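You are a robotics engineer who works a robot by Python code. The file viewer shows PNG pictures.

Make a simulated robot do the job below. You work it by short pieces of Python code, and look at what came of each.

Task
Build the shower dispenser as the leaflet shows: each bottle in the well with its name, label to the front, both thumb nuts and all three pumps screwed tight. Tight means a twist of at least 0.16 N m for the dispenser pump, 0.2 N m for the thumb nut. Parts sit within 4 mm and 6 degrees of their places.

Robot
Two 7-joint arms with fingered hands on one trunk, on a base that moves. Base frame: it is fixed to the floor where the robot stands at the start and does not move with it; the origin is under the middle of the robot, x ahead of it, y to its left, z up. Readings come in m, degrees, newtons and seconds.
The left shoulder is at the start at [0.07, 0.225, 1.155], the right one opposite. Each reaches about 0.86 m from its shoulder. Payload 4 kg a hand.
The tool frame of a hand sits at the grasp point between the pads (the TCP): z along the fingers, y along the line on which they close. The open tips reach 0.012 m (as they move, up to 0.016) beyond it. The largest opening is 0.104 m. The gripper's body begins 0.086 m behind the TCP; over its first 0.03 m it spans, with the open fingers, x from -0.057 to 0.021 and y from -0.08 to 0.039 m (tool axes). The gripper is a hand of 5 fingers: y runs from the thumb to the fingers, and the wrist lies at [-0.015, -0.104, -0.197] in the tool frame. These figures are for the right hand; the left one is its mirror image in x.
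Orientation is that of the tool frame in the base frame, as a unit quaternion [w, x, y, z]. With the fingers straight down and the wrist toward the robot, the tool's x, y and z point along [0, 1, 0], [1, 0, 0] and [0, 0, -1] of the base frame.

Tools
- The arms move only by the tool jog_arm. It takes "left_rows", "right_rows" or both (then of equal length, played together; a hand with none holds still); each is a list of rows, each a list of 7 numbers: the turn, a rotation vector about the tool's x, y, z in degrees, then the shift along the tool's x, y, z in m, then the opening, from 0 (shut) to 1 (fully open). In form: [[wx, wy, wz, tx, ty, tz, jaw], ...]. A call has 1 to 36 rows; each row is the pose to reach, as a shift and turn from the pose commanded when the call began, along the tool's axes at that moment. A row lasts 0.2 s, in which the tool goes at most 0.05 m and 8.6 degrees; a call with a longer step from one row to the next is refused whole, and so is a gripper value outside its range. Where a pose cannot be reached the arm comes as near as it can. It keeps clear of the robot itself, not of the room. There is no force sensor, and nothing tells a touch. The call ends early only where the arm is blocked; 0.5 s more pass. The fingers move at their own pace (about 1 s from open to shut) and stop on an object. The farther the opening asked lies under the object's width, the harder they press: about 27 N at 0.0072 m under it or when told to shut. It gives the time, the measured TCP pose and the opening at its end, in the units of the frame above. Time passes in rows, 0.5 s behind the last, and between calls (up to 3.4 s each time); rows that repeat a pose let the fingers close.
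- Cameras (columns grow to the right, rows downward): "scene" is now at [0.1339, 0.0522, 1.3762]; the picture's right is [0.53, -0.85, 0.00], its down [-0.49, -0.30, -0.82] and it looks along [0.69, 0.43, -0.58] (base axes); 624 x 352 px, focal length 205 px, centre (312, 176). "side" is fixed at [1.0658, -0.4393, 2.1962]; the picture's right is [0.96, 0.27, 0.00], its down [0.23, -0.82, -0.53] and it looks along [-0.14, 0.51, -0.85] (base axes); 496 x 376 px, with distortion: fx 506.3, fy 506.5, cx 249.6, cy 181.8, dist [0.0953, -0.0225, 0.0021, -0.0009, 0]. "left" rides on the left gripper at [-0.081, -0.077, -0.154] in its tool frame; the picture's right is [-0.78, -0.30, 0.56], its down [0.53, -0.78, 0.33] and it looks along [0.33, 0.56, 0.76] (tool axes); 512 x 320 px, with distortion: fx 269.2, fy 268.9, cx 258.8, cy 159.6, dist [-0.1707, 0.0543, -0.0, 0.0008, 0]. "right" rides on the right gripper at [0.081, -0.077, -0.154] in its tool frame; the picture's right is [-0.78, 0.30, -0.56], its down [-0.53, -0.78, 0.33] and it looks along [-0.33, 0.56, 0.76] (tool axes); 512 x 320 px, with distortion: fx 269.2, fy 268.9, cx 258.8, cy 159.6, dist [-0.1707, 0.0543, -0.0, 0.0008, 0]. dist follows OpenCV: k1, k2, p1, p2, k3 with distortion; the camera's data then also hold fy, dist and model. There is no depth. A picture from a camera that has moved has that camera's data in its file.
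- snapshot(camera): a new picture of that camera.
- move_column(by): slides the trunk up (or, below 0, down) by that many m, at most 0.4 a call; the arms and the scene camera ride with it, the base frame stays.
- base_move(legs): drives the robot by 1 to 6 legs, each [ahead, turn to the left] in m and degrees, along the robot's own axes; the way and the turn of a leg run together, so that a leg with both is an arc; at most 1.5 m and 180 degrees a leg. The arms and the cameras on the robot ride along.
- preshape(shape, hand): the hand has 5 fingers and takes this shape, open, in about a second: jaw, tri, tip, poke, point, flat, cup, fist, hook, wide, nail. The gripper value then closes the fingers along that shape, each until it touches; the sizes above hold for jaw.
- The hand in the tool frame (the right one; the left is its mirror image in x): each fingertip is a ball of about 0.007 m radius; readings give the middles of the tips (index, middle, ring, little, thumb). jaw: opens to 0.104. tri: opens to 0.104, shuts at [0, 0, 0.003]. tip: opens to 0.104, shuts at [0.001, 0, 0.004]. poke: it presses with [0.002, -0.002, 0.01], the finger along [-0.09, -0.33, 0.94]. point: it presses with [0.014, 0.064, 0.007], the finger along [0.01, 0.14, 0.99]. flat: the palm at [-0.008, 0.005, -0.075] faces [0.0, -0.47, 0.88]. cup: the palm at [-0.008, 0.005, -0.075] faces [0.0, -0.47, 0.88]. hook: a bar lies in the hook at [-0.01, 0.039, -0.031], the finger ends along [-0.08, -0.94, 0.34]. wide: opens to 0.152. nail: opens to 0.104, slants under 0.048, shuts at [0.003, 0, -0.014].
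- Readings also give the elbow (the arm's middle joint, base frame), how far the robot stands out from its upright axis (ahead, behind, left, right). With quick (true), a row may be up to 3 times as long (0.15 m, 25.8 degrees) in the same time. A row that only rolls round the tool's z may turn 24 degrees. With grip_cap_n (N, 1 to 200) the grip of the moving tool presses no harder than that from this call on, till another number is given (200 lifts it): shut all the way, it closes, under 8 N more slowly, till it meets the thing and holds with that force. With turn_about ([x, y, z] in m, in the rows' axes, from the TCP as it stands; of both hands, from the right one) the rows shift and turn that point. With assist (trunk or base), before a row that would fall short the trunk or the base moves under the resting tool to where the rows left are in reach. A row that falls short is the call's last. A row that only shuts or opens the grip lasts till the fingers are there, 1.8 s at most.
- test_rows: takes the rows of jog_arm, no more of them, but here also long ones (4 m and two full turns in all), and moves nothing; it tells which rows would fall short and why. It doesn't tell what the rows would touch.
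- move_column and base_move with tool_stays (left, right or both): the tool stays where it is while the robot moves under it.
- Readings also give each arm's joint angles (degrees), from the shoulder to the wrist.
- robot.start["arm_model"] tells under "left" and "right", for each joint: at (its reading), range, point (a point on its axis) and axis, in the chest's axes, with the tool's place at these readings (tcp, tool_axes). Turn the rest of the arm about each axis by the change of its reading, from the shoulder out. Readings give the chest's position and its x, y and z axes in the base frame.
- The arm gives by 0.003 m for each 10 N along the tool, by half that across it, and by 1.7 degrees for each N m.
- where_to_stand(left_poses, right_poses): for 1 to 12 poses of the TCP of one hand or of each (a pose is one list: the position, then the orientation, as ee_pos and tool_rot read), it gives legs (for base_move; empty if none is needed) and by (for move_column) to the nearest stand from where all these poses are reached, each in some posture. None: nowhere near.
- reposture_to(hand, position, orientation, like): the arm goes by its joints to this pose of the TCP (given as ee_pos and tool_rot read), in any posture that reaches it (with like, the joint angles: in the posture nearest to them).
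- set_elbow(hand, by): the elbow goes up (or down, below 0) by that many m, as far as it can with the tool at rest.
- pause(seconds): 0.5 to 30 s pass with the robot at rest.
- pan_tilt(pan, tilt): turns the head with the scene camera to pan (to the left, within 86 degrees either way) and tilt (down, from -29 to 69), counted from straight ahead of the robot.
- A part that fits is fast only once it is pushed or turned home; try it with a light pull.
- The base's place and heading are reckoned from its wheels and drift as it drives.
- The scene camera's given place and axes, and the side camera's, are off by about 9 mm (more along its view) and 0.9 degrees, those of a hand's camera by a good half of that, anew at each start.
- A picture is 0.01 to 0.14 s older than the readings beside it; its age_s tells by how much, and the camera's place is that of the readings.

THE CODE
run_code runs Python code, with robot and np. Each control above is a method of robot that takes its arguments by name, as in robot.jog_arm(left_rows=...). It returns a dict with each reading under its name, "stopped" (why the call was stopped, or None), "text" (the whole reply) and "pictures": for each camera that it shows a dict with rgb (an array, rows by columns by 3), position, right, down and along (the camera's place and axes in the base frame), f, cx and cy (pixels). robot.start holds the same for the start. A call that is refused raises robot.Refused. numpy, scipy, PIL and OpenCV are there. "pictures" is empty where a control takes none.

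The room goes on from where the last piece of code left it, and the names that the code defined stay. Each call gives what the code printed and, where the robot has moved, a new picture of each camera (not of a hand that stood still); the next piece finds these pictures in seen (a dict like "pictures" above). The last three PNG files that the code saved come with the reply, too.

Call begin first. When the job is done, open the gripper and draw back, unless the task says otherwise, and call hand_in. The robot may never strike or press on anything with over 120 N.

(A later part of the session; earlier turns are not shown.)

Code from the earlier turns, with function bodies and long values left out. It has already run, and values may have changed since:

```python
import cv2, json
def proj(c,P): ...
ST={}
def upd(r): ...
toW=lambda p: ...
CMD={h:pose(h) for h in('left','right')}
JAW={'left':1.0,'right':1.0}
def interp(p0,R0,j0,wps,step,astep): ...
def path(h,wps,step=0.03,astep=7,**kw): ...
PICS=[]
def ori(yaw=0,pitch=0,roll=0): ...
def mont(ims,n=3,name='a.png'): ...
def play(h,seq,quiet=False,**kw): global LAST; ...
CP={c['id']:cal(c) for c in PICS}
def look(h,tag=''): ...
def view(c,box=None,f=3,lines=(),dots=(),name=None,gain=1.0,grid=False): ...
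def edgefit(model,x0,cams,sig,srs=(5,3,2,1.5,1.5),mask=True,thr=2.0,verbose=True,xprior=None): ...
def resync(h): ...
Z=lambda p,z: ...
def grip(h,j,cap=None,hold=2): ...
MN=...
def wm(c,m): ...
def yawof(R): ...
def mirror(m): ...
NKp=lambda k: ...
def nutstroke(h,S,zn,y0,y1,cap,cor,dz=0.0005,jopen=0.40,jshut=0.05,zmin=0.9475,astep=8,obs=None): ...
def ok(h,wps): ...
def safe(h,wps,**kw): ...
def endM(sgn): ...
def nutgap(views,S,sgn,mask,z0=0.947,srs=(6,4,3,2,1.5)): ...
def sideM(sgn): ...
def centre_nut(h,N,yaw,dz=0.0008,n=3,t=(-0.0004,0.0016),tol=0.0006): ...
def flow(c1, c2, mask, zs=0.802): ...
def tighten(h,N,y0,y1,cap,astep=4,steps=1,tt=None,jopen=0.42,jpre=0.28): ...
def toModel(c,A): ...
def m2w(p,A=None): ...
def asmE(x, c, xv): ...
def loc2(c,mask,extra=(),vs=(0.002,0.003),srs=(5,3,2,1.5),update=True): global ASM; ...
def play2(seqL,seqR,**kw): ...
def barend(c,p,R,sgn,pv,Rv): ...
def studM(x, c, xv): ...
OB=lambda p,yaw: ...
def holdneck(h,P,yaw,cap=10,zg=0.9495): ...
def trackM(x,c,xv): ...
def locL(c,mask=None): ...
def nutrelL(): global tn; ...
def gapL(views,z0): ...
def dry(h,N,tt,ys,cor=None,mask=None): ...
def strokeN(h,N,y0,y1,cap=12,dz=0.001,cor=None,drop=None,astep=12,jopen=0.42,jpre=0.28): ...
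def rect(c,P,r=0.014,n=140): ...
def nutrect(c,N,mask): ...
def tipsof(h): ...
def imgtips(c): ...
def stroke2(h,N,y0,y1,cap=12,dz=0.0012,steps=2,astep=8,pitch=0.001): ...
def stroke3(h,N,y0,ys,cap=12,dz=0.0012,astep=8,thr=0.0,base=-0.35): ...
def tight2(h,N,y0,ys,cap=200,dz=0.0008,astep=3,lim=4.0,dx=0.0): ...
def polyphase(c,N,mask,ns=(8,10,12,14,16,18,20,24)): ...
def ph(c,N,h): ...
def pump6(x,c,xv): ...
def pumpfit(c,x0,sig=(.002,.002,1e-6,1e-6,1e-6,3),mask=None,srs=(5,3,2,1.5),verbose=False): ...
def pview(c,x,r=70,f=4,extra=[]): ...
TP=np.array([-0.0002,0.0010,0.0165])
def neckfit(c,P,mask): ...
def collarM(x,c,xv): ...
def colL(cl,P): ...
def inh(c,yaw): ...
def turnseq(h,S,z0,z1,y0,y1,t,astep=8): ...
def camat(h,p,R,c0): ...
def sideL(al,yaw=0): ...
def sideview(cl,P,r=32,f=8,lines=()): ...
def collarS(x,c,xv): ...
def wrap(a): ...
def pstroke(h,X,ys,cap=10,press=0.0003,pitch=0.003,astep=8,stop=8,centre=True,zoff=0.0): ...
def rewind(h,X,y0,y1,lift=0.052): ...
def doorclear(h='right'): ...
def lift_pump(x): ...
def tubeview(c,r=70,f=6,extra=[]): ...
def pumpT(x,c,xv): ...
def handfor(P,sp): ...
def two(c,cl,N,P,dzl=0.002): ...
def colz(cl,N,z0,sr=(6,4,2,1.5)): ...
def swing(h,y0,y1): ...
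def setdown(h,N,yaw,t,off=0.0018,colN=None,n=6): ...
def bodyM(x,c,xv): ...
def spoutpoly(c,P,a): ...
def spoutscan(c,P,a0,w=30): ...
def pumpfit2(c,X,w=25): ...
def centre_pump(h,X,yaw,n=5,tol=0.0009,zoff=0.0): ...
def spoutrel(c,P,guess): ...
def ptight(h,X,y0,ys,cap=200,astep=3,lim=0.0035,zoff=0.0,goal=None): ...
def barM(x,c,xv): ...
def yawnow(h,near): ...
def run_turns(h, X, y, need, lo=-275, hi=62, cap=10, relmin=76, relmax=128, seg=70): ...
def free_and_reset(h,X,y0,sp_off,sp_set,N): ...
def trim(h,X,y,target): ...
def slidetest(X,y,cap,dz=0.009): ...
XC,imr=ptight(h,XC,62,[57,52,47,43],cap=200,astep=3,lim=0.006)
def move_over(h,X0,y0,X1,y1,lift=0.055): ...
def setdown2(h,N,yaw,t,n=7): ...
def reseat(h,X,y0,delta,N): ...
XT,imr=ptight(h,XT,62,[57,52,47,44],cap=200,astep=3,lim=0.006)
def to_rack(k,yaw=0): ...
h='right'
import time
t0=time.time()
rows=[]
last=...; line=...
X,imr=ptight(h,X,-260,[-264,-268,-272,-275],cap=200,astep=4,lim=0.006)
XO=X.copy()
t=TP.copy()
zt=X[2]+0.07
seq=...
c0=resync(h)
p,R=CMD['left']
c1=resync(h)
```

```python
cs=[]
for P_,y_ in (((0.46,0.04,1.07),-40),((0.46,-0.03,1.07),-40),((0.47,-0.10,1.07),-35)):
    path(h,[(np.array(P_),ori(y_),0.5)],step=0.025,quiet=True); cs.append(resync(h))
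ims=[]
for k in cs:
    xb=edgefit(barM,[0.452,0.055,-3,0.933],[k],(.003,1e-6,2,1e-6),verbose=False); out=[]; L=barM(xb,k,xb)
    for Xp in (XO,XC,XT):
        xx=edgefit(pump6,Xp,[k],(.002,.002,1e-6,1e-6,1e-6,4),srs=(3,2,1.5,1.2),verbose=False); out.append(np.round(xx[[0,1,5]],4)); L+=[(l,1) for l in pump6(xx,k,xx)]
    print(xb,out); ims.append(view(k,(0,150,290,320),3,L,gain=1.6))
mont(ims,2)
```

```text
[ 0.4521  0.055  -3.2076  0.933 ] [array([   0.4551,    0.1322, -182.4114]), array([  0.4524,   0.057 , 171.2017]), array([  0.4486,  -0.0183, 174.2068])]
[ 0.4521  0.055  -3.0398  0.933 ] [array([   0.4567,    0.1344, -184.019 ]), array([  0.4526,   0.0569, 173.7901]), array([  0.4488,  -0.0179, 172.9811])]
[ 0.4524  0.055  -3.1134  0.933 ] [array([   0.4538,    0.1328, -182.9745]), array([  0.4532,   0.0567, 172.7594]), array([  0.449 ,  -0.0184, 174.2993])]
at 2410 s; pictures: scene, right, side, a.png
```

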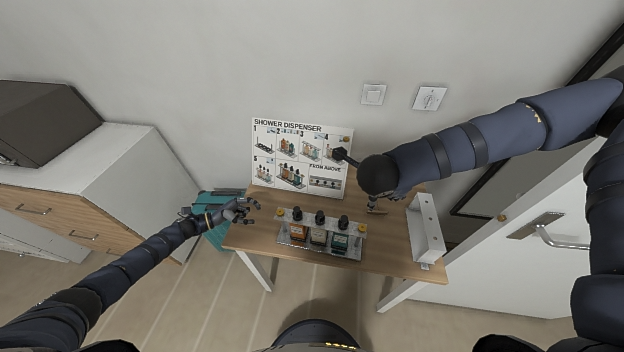

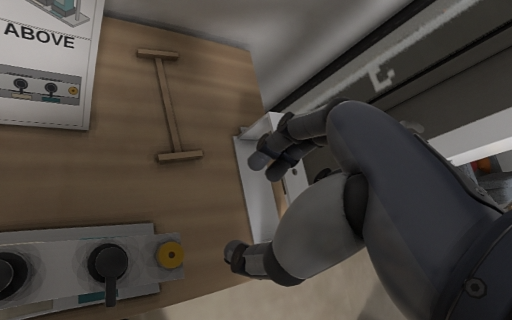

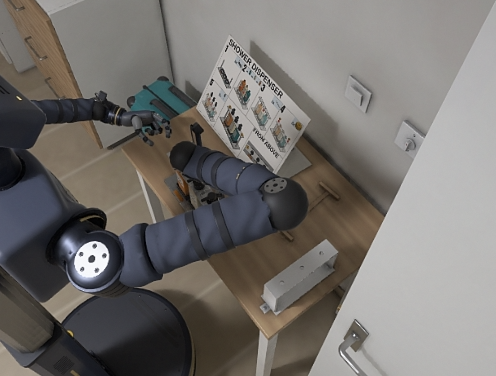

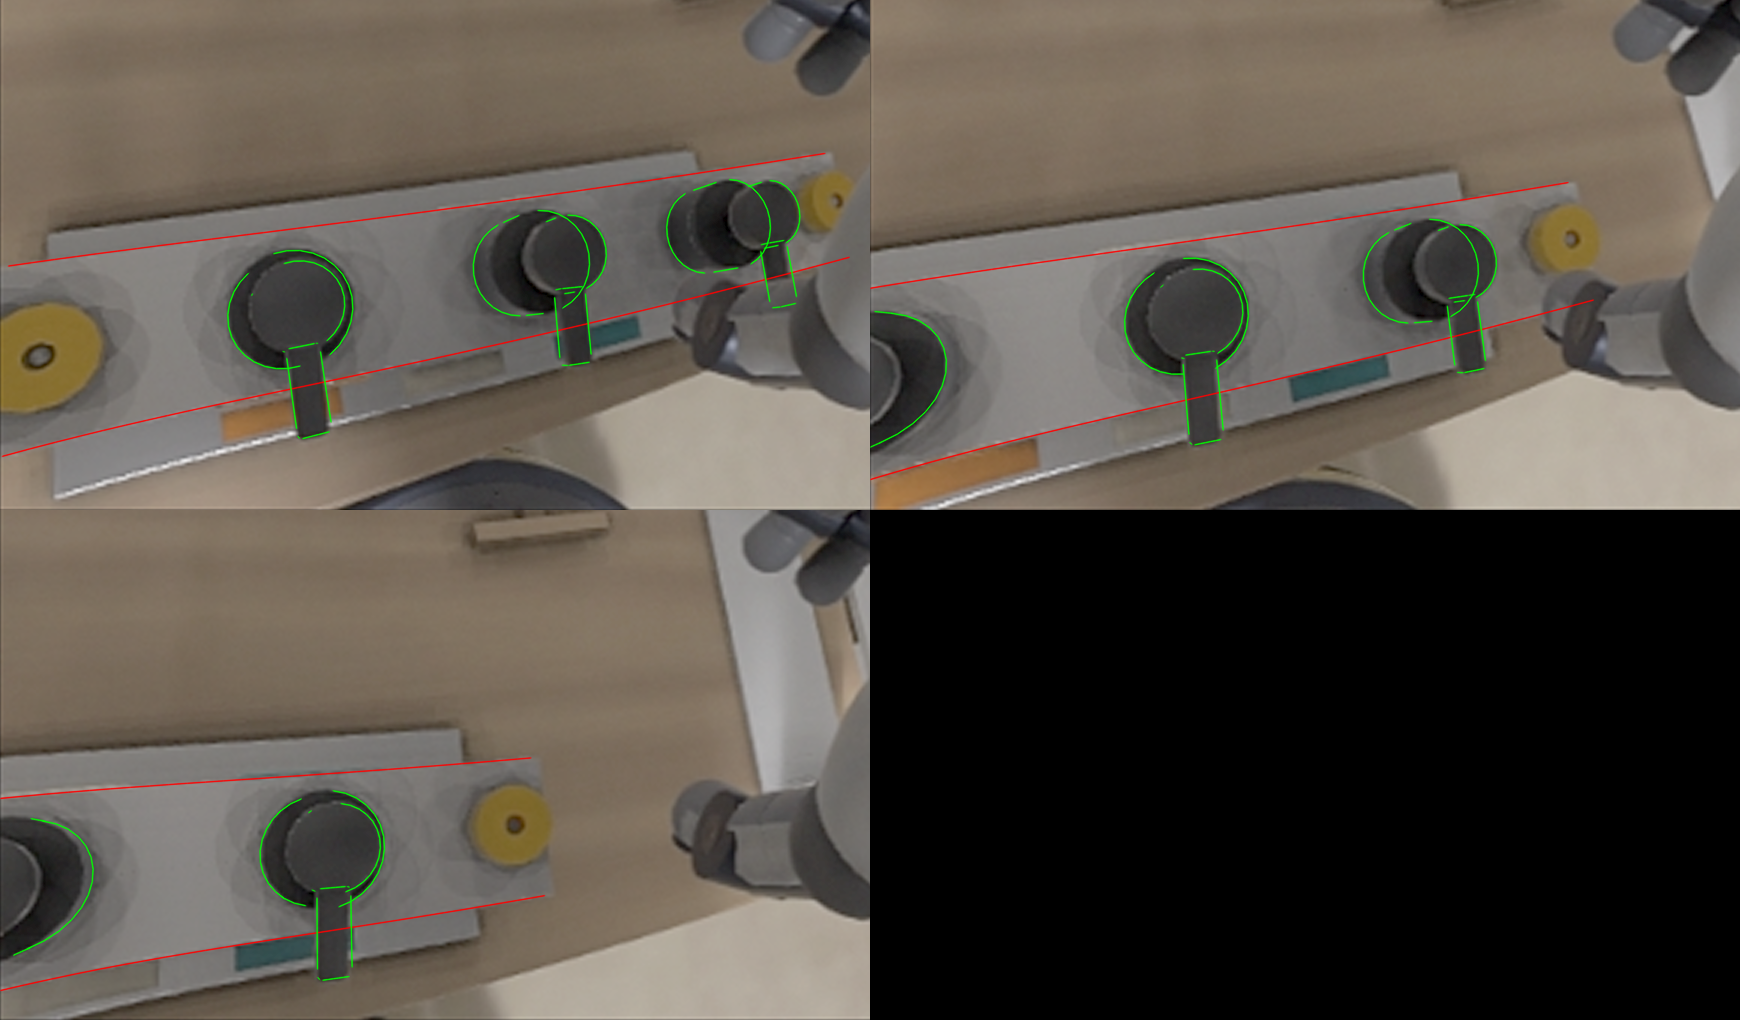

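```python
safe(h,[(np.array([0.42,-0.02,1.12]),ori(-20),0.5)],step=0.025)
resync('left'); p,R=CMD['left']
okk=safe('left',[(np.array([0.36,0.30,0.92]),sideL(10,10),0.42),(np.array([0.34,0.22,0.90]),sideL(0,30),0.42)],step=0.02,astep=5)
cl=look('left'); print(cl['position'])
mont([view(cl,None,3,gain=1.5)],1)
```

```text
right p [ 0.423  -0.0175  1.1163] err mm [ 3.   2.5 -3.7] rot err [-0.23 -0.04 -0.12] w 0.0522 q [109.1, 22.7, -113.5, 132.1, -111.8, 94.7, -39.7] elb [ 0.42 -0.26  1.43] t 2411.9
left p [0.3409 0.2226 0.9011] err mm [0.9 2.6 1.1] rot err [ 0.   -0.29  0.02] w 0.044 q [-23.2, 30.8, -20.6, 89.6, -2.2, 35.1, 109.3] elb [-0.09  0.38  1.07] t 2414.4
[0.1936 0.3181 0.9789]
at 2414 s; pictures: scene, right, left, side, a.png
```

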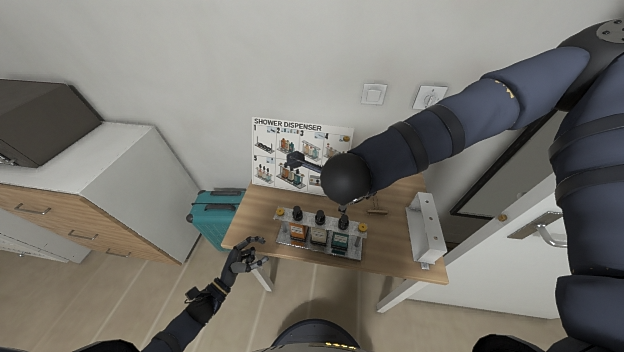

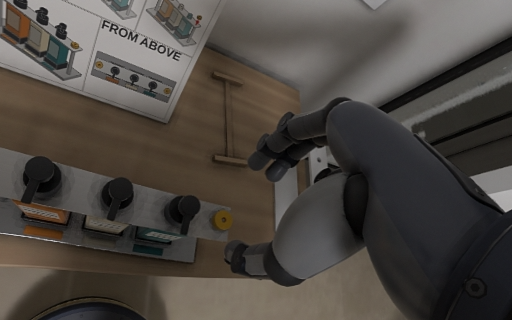

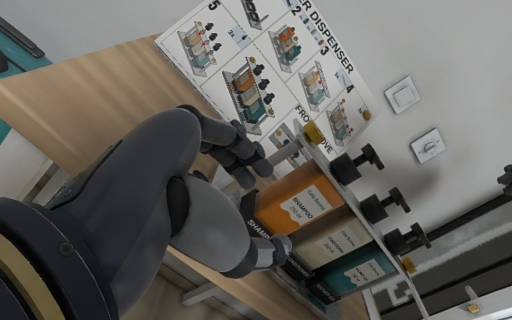

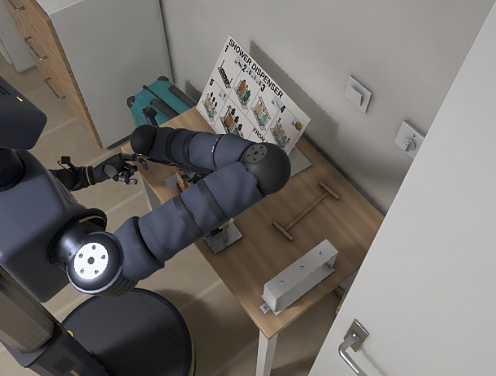

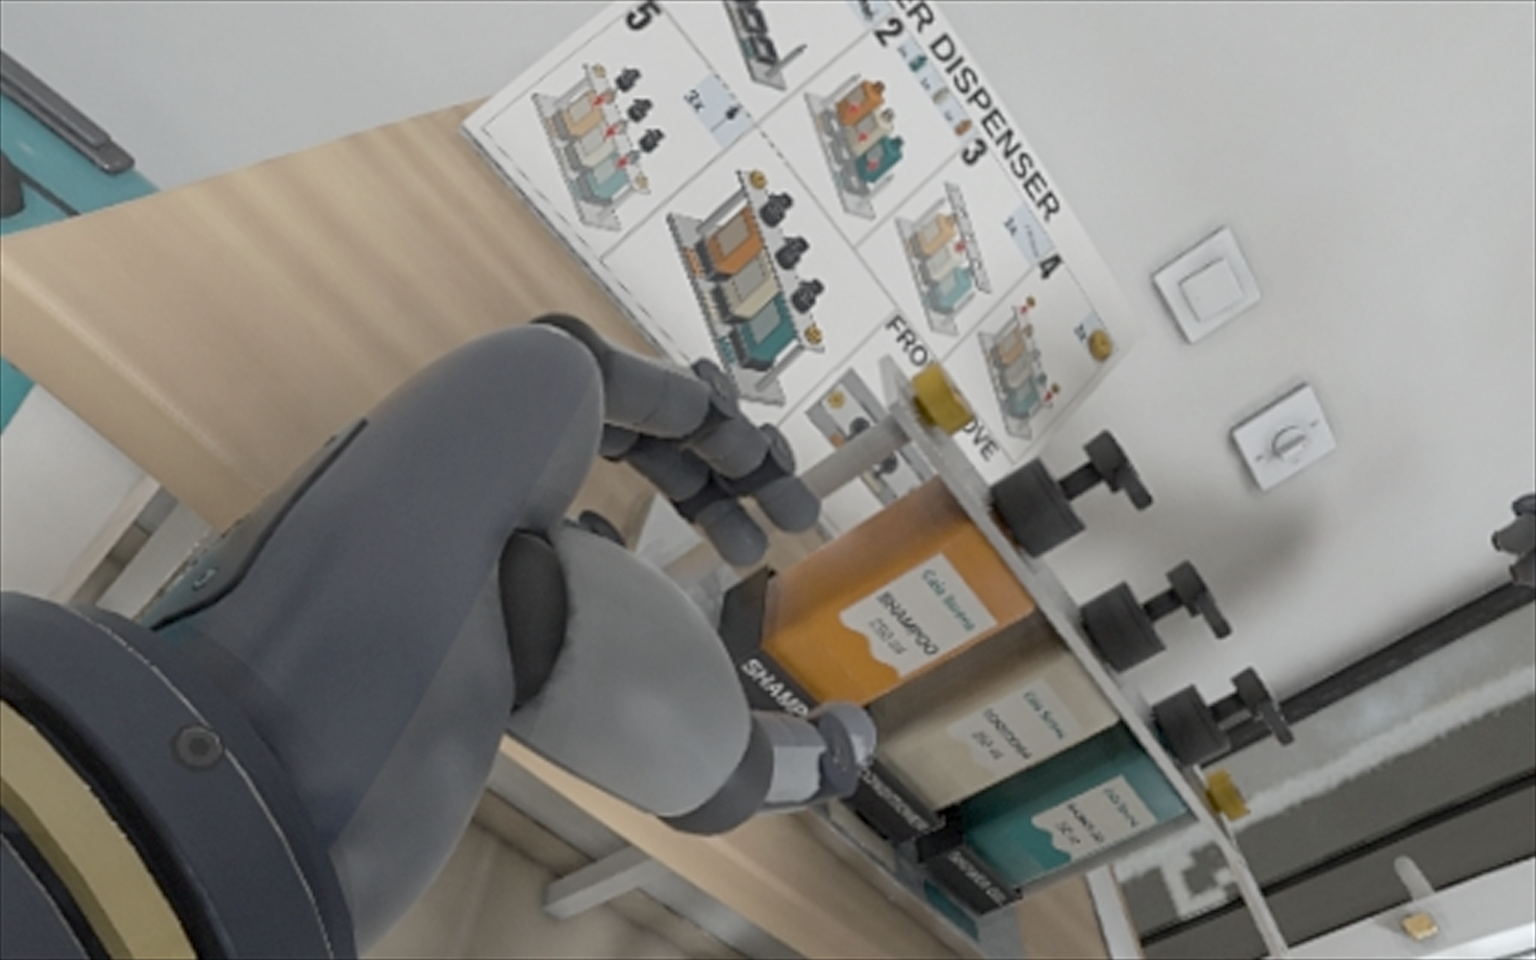

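```python
okk=safe('left',[(np.array([0.34,0.21,0.868]),sideL(0,30),0.42)],step=0.015,astep=5)
cl=look('left'); print(cl['position'])
def upright(c,P,f=1500,w=1500,hh=700):
    z=P-c['position']; z/=np.linalg.norm(z); x=np.cross(z,[0,0,1.]); x/=np.linalg.norm(x); y=np.cross(z,x)
    u,v=np.meshgrid(np.arange(w)-w/2,np.arange(hh)-hh/2); Q=c['position']+(z+u[...,None]/f*x+v[...,None]/f*y).reshape(-1,3)
    uv=proj(c,Q).reshape(hh,w,2).astype(np.float32); im=cv2.remap(c['rgb'],uv[...,0],uv[...,1],cv2.INTER_CUBIC)
    return (255*(im/255.)**(1/1.6)).astype(np.uint8)
mont([upright(cl,np.array([0.452,0.075,0.90]),f=2200,w=1700,hh=1300)],1)
```

```text
left p [0.3412 0.211  0.8677] err mm [ 1.2  1.  -0.3] rot err [ 0.09 -0.13 -0.22] w 0.044 q [-20.2, 27.5, -22.7, 81.7, -3.0, 39.3, 107.7] elb [-0.08  0.36  1.05] t 2416.0
[0.1946 0.3079 0.9466]
at 2416 s; pictures: scene, left, side, a.png
```

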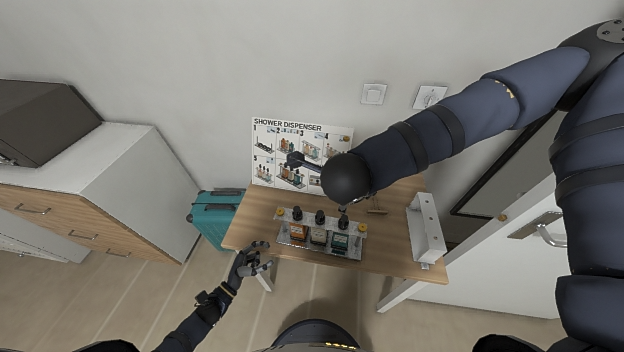

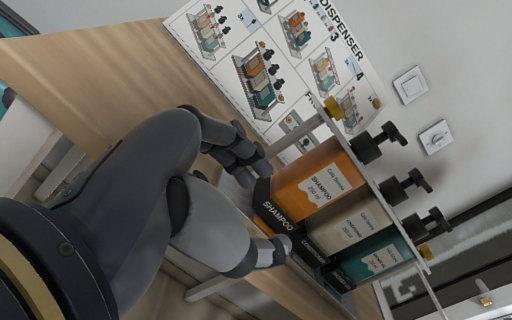

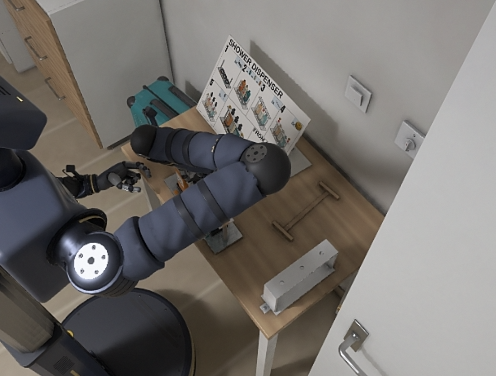

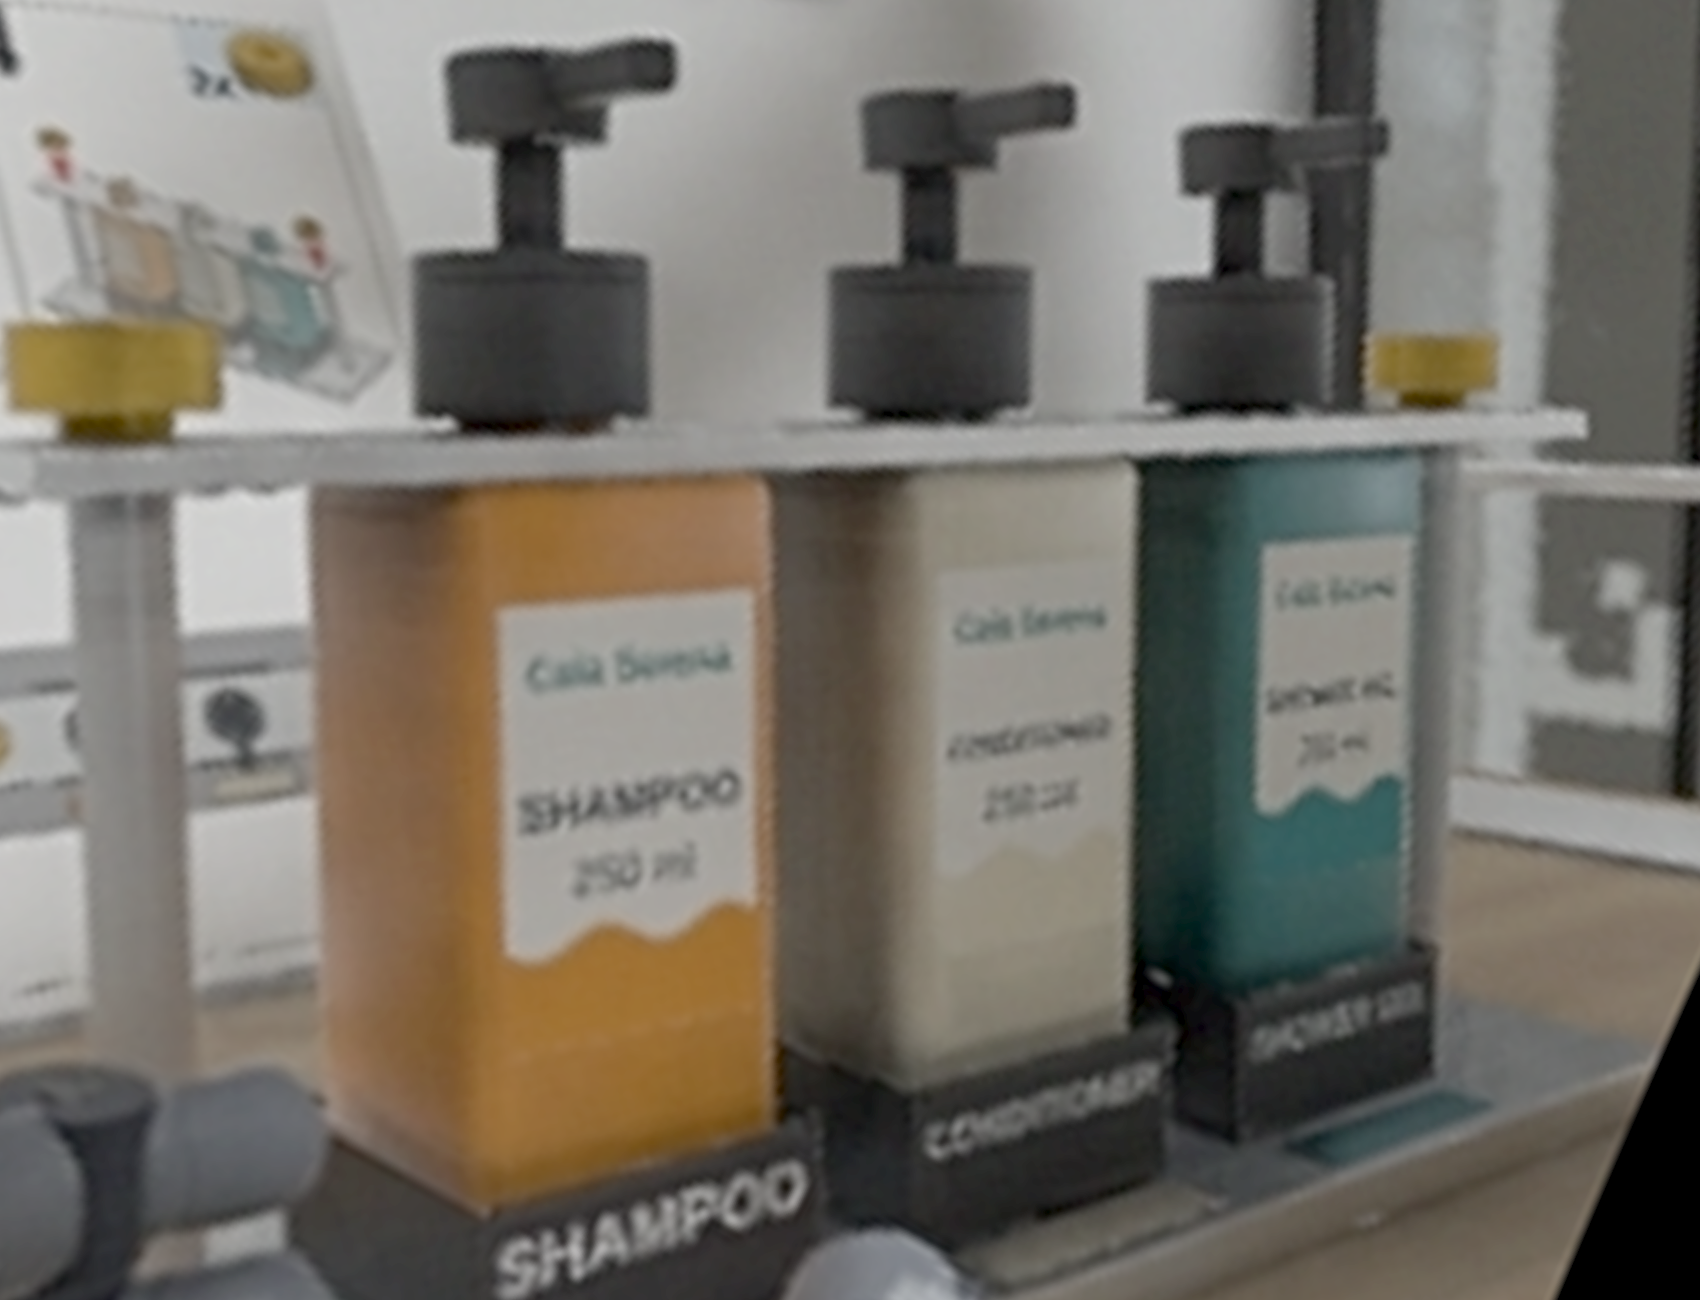

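```python
resync('left')
safe('left',[(np.array([0.32,0.32,0.93]),sideL(10,25),0.42),(np.array([0.30,0.36,1.00]),sideL(25,30),0.42)],step=0.02,astep=5)
grip('left',1.0,hold=3)
resync(h)
safe(h,[(np.array([0.40,0.0,1.16]),ori(-20),0.5)],step=0.02)
grip(h,1.0,hold=3)
print('door',doorclear(),toW(ST['right_elbow']))
s=robot.snapshot(camera='side')['pictures']['side']['rgb']; s0_=robot.start['pictures']['side']['rgb']
mont([cv2.resize(a,None,fx=2,fy=2,interpolation=cv2.INTER_CUBIC) for a in (s0_,s)],2)
```

```text
left p [0.3009 0.357  1.0012] err mm [ 0.9 -3.   1.2] rot err [ 0.12 -0.05  0.2 ] w 0.044 q [-56.4, 60.7, 13.0, 117.7, 4.8, 13.7, 114.4] elb [-0.14  0.5   1.24] t 2418.9
left width 0.0952 tips [[-9.2, 58.1, 3.6], [8.7, 59.7, 4.3], [-0.1, -59.4, 0.9]]
right p [ 0.4016 -0.0018  1.161 ] err mm [ 1.6 -1.8  1. ] rot err [-0.11 -0.02 -0.12] w 0.0522 q [114.8, 19.9, -106.6, 132.7, -101.2, 97.6, -39.2] elb [ 0.42 -0.24  1.47] t 2426.2
right width 0.0965 tips [[8.5, 56.9, 3.0], [-8.0, 59.0, 3.7], [1.1, -59.0, 1.8]]
door 0.23 [ 0.4161 -0.2449  1.4663]
at 2432 s; pictures: scene, right, left, side, a.png
```

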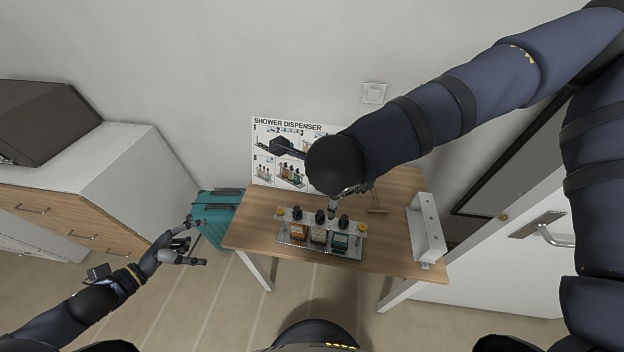

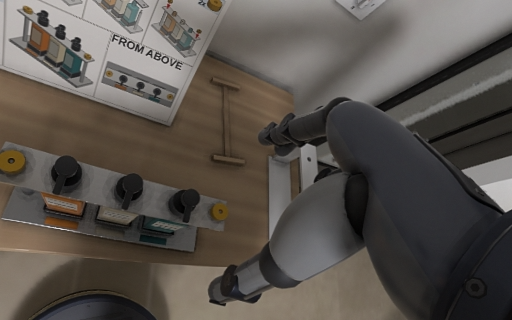

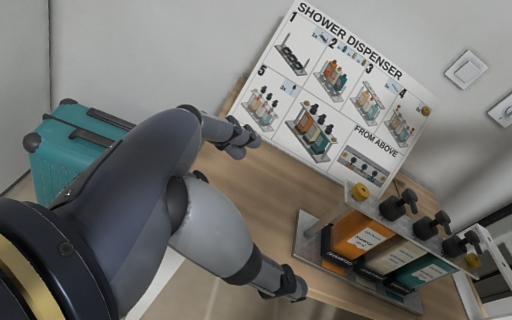

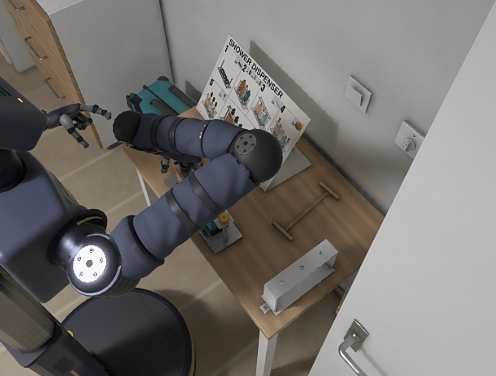

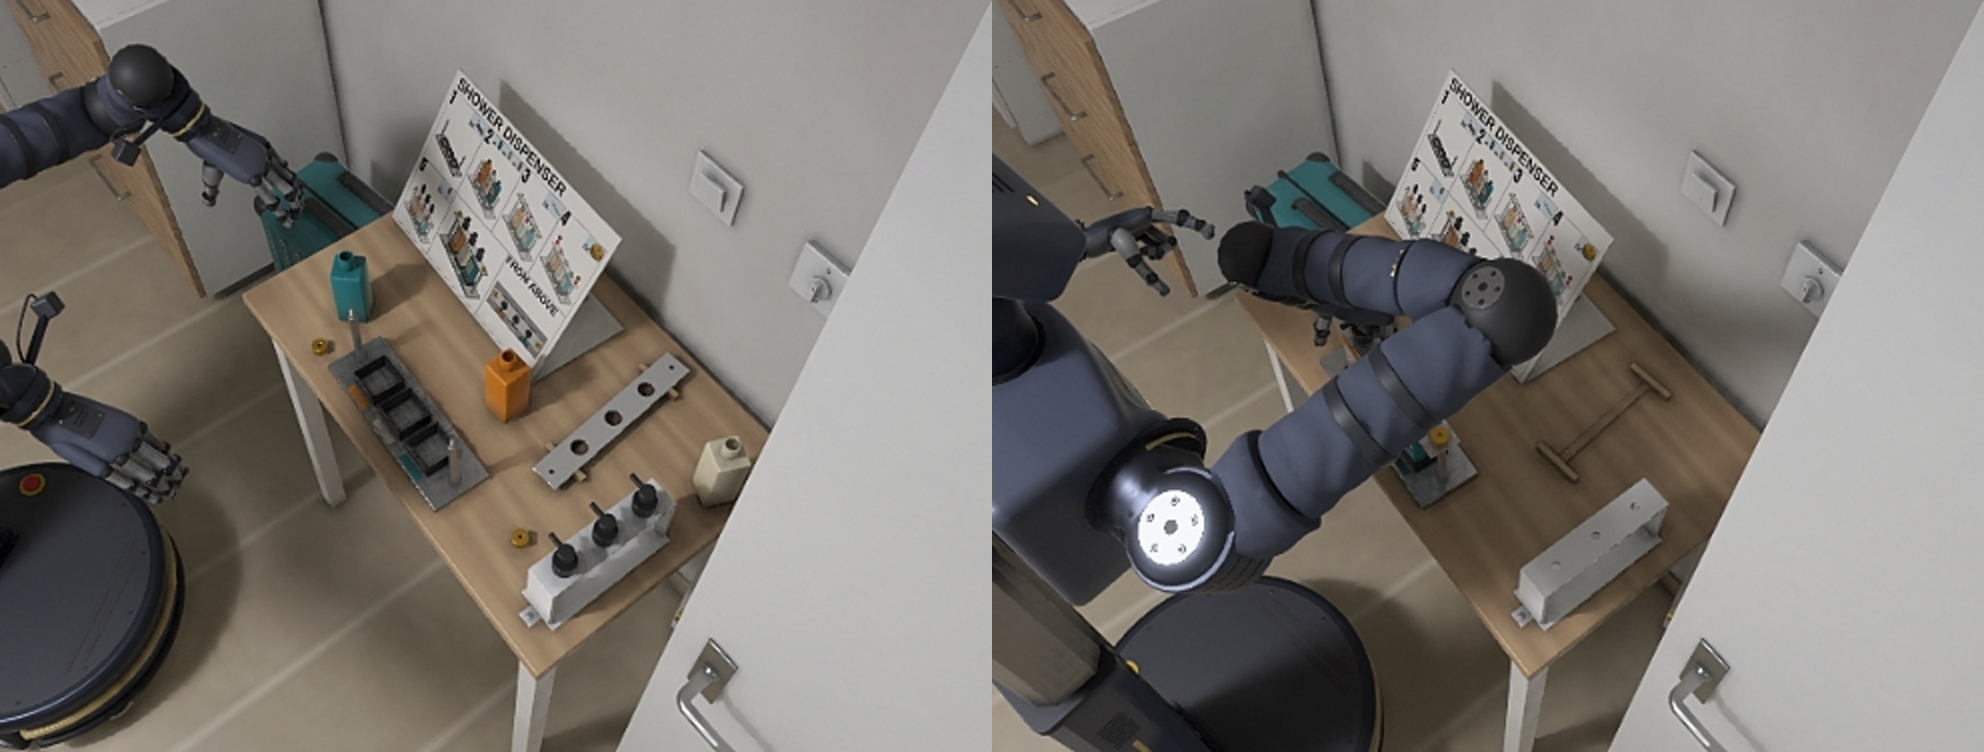

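```python
r=upd(robot.base_move(legs=[[-0.15,0]])); print(r['stopped']); robot.pause(seconds=2)
s=robot.snapshot(camera='scene')['pictures']['scene']['rgb']; s2=robot.snapshot(camera='side')['pictures']['side']['rgb']
mont([cv2.resize(s[100:260,230:430],None,fx=4,fy=4,interpolation=cv2.INTER_CUBIC),cv2.resize(s2[120:280,120:320],None,fx=4,fy=4,interpolation=cv2.INTER_CUBIC)],2)
```

```text
None
at 2438 s; pictures: scene, right, left, side, a.png
```

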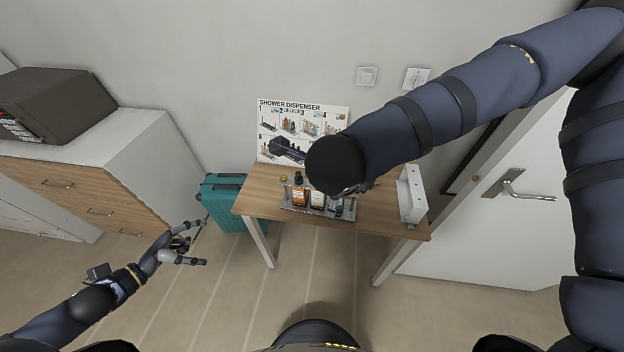

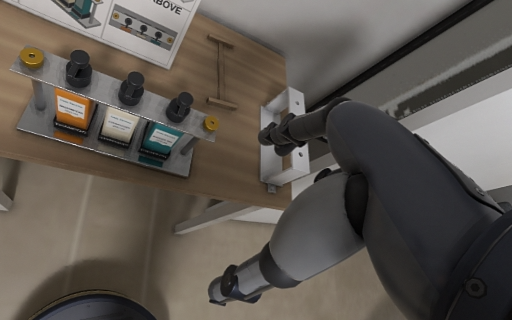

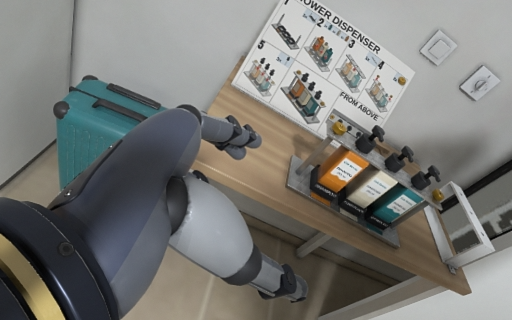

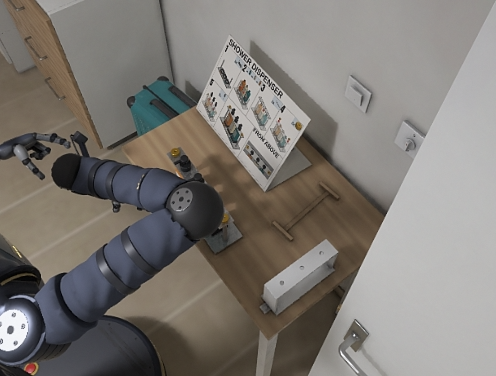

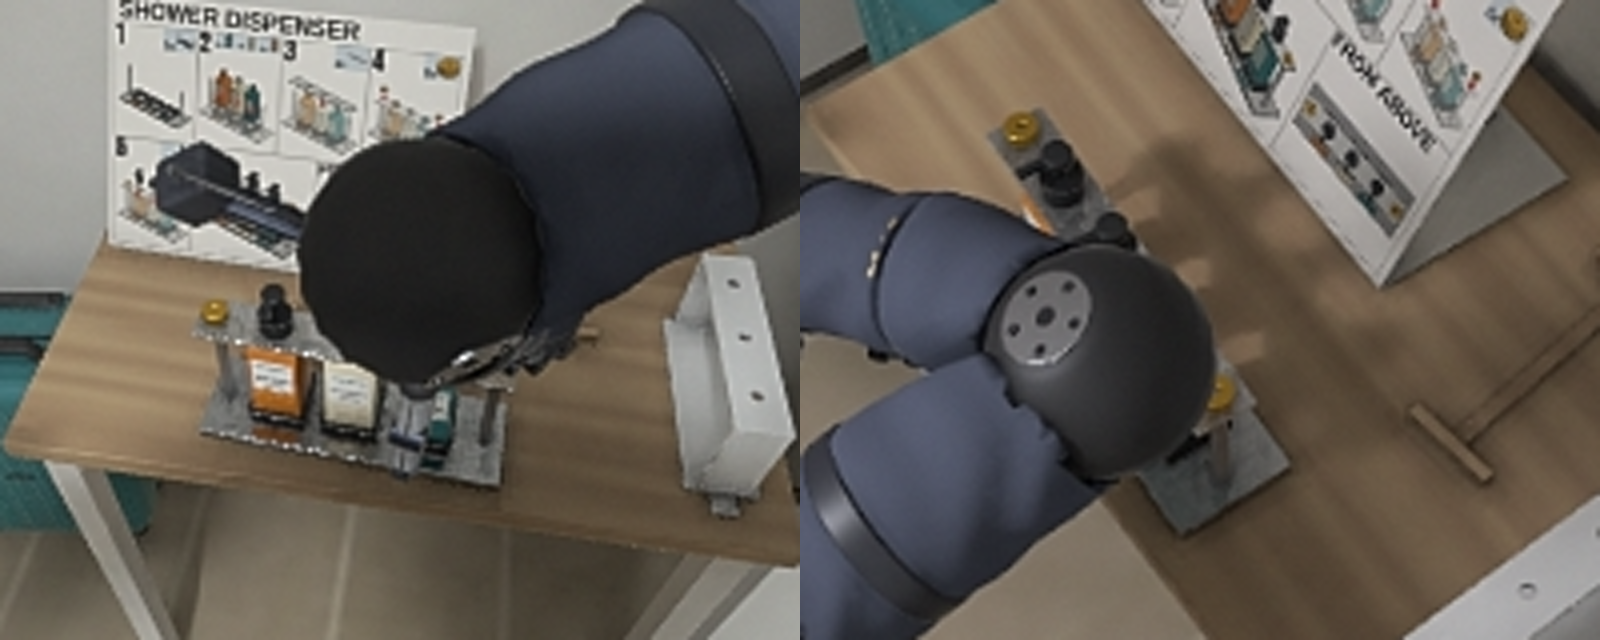

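Request:
hand_in()

```text
Handed in.
```

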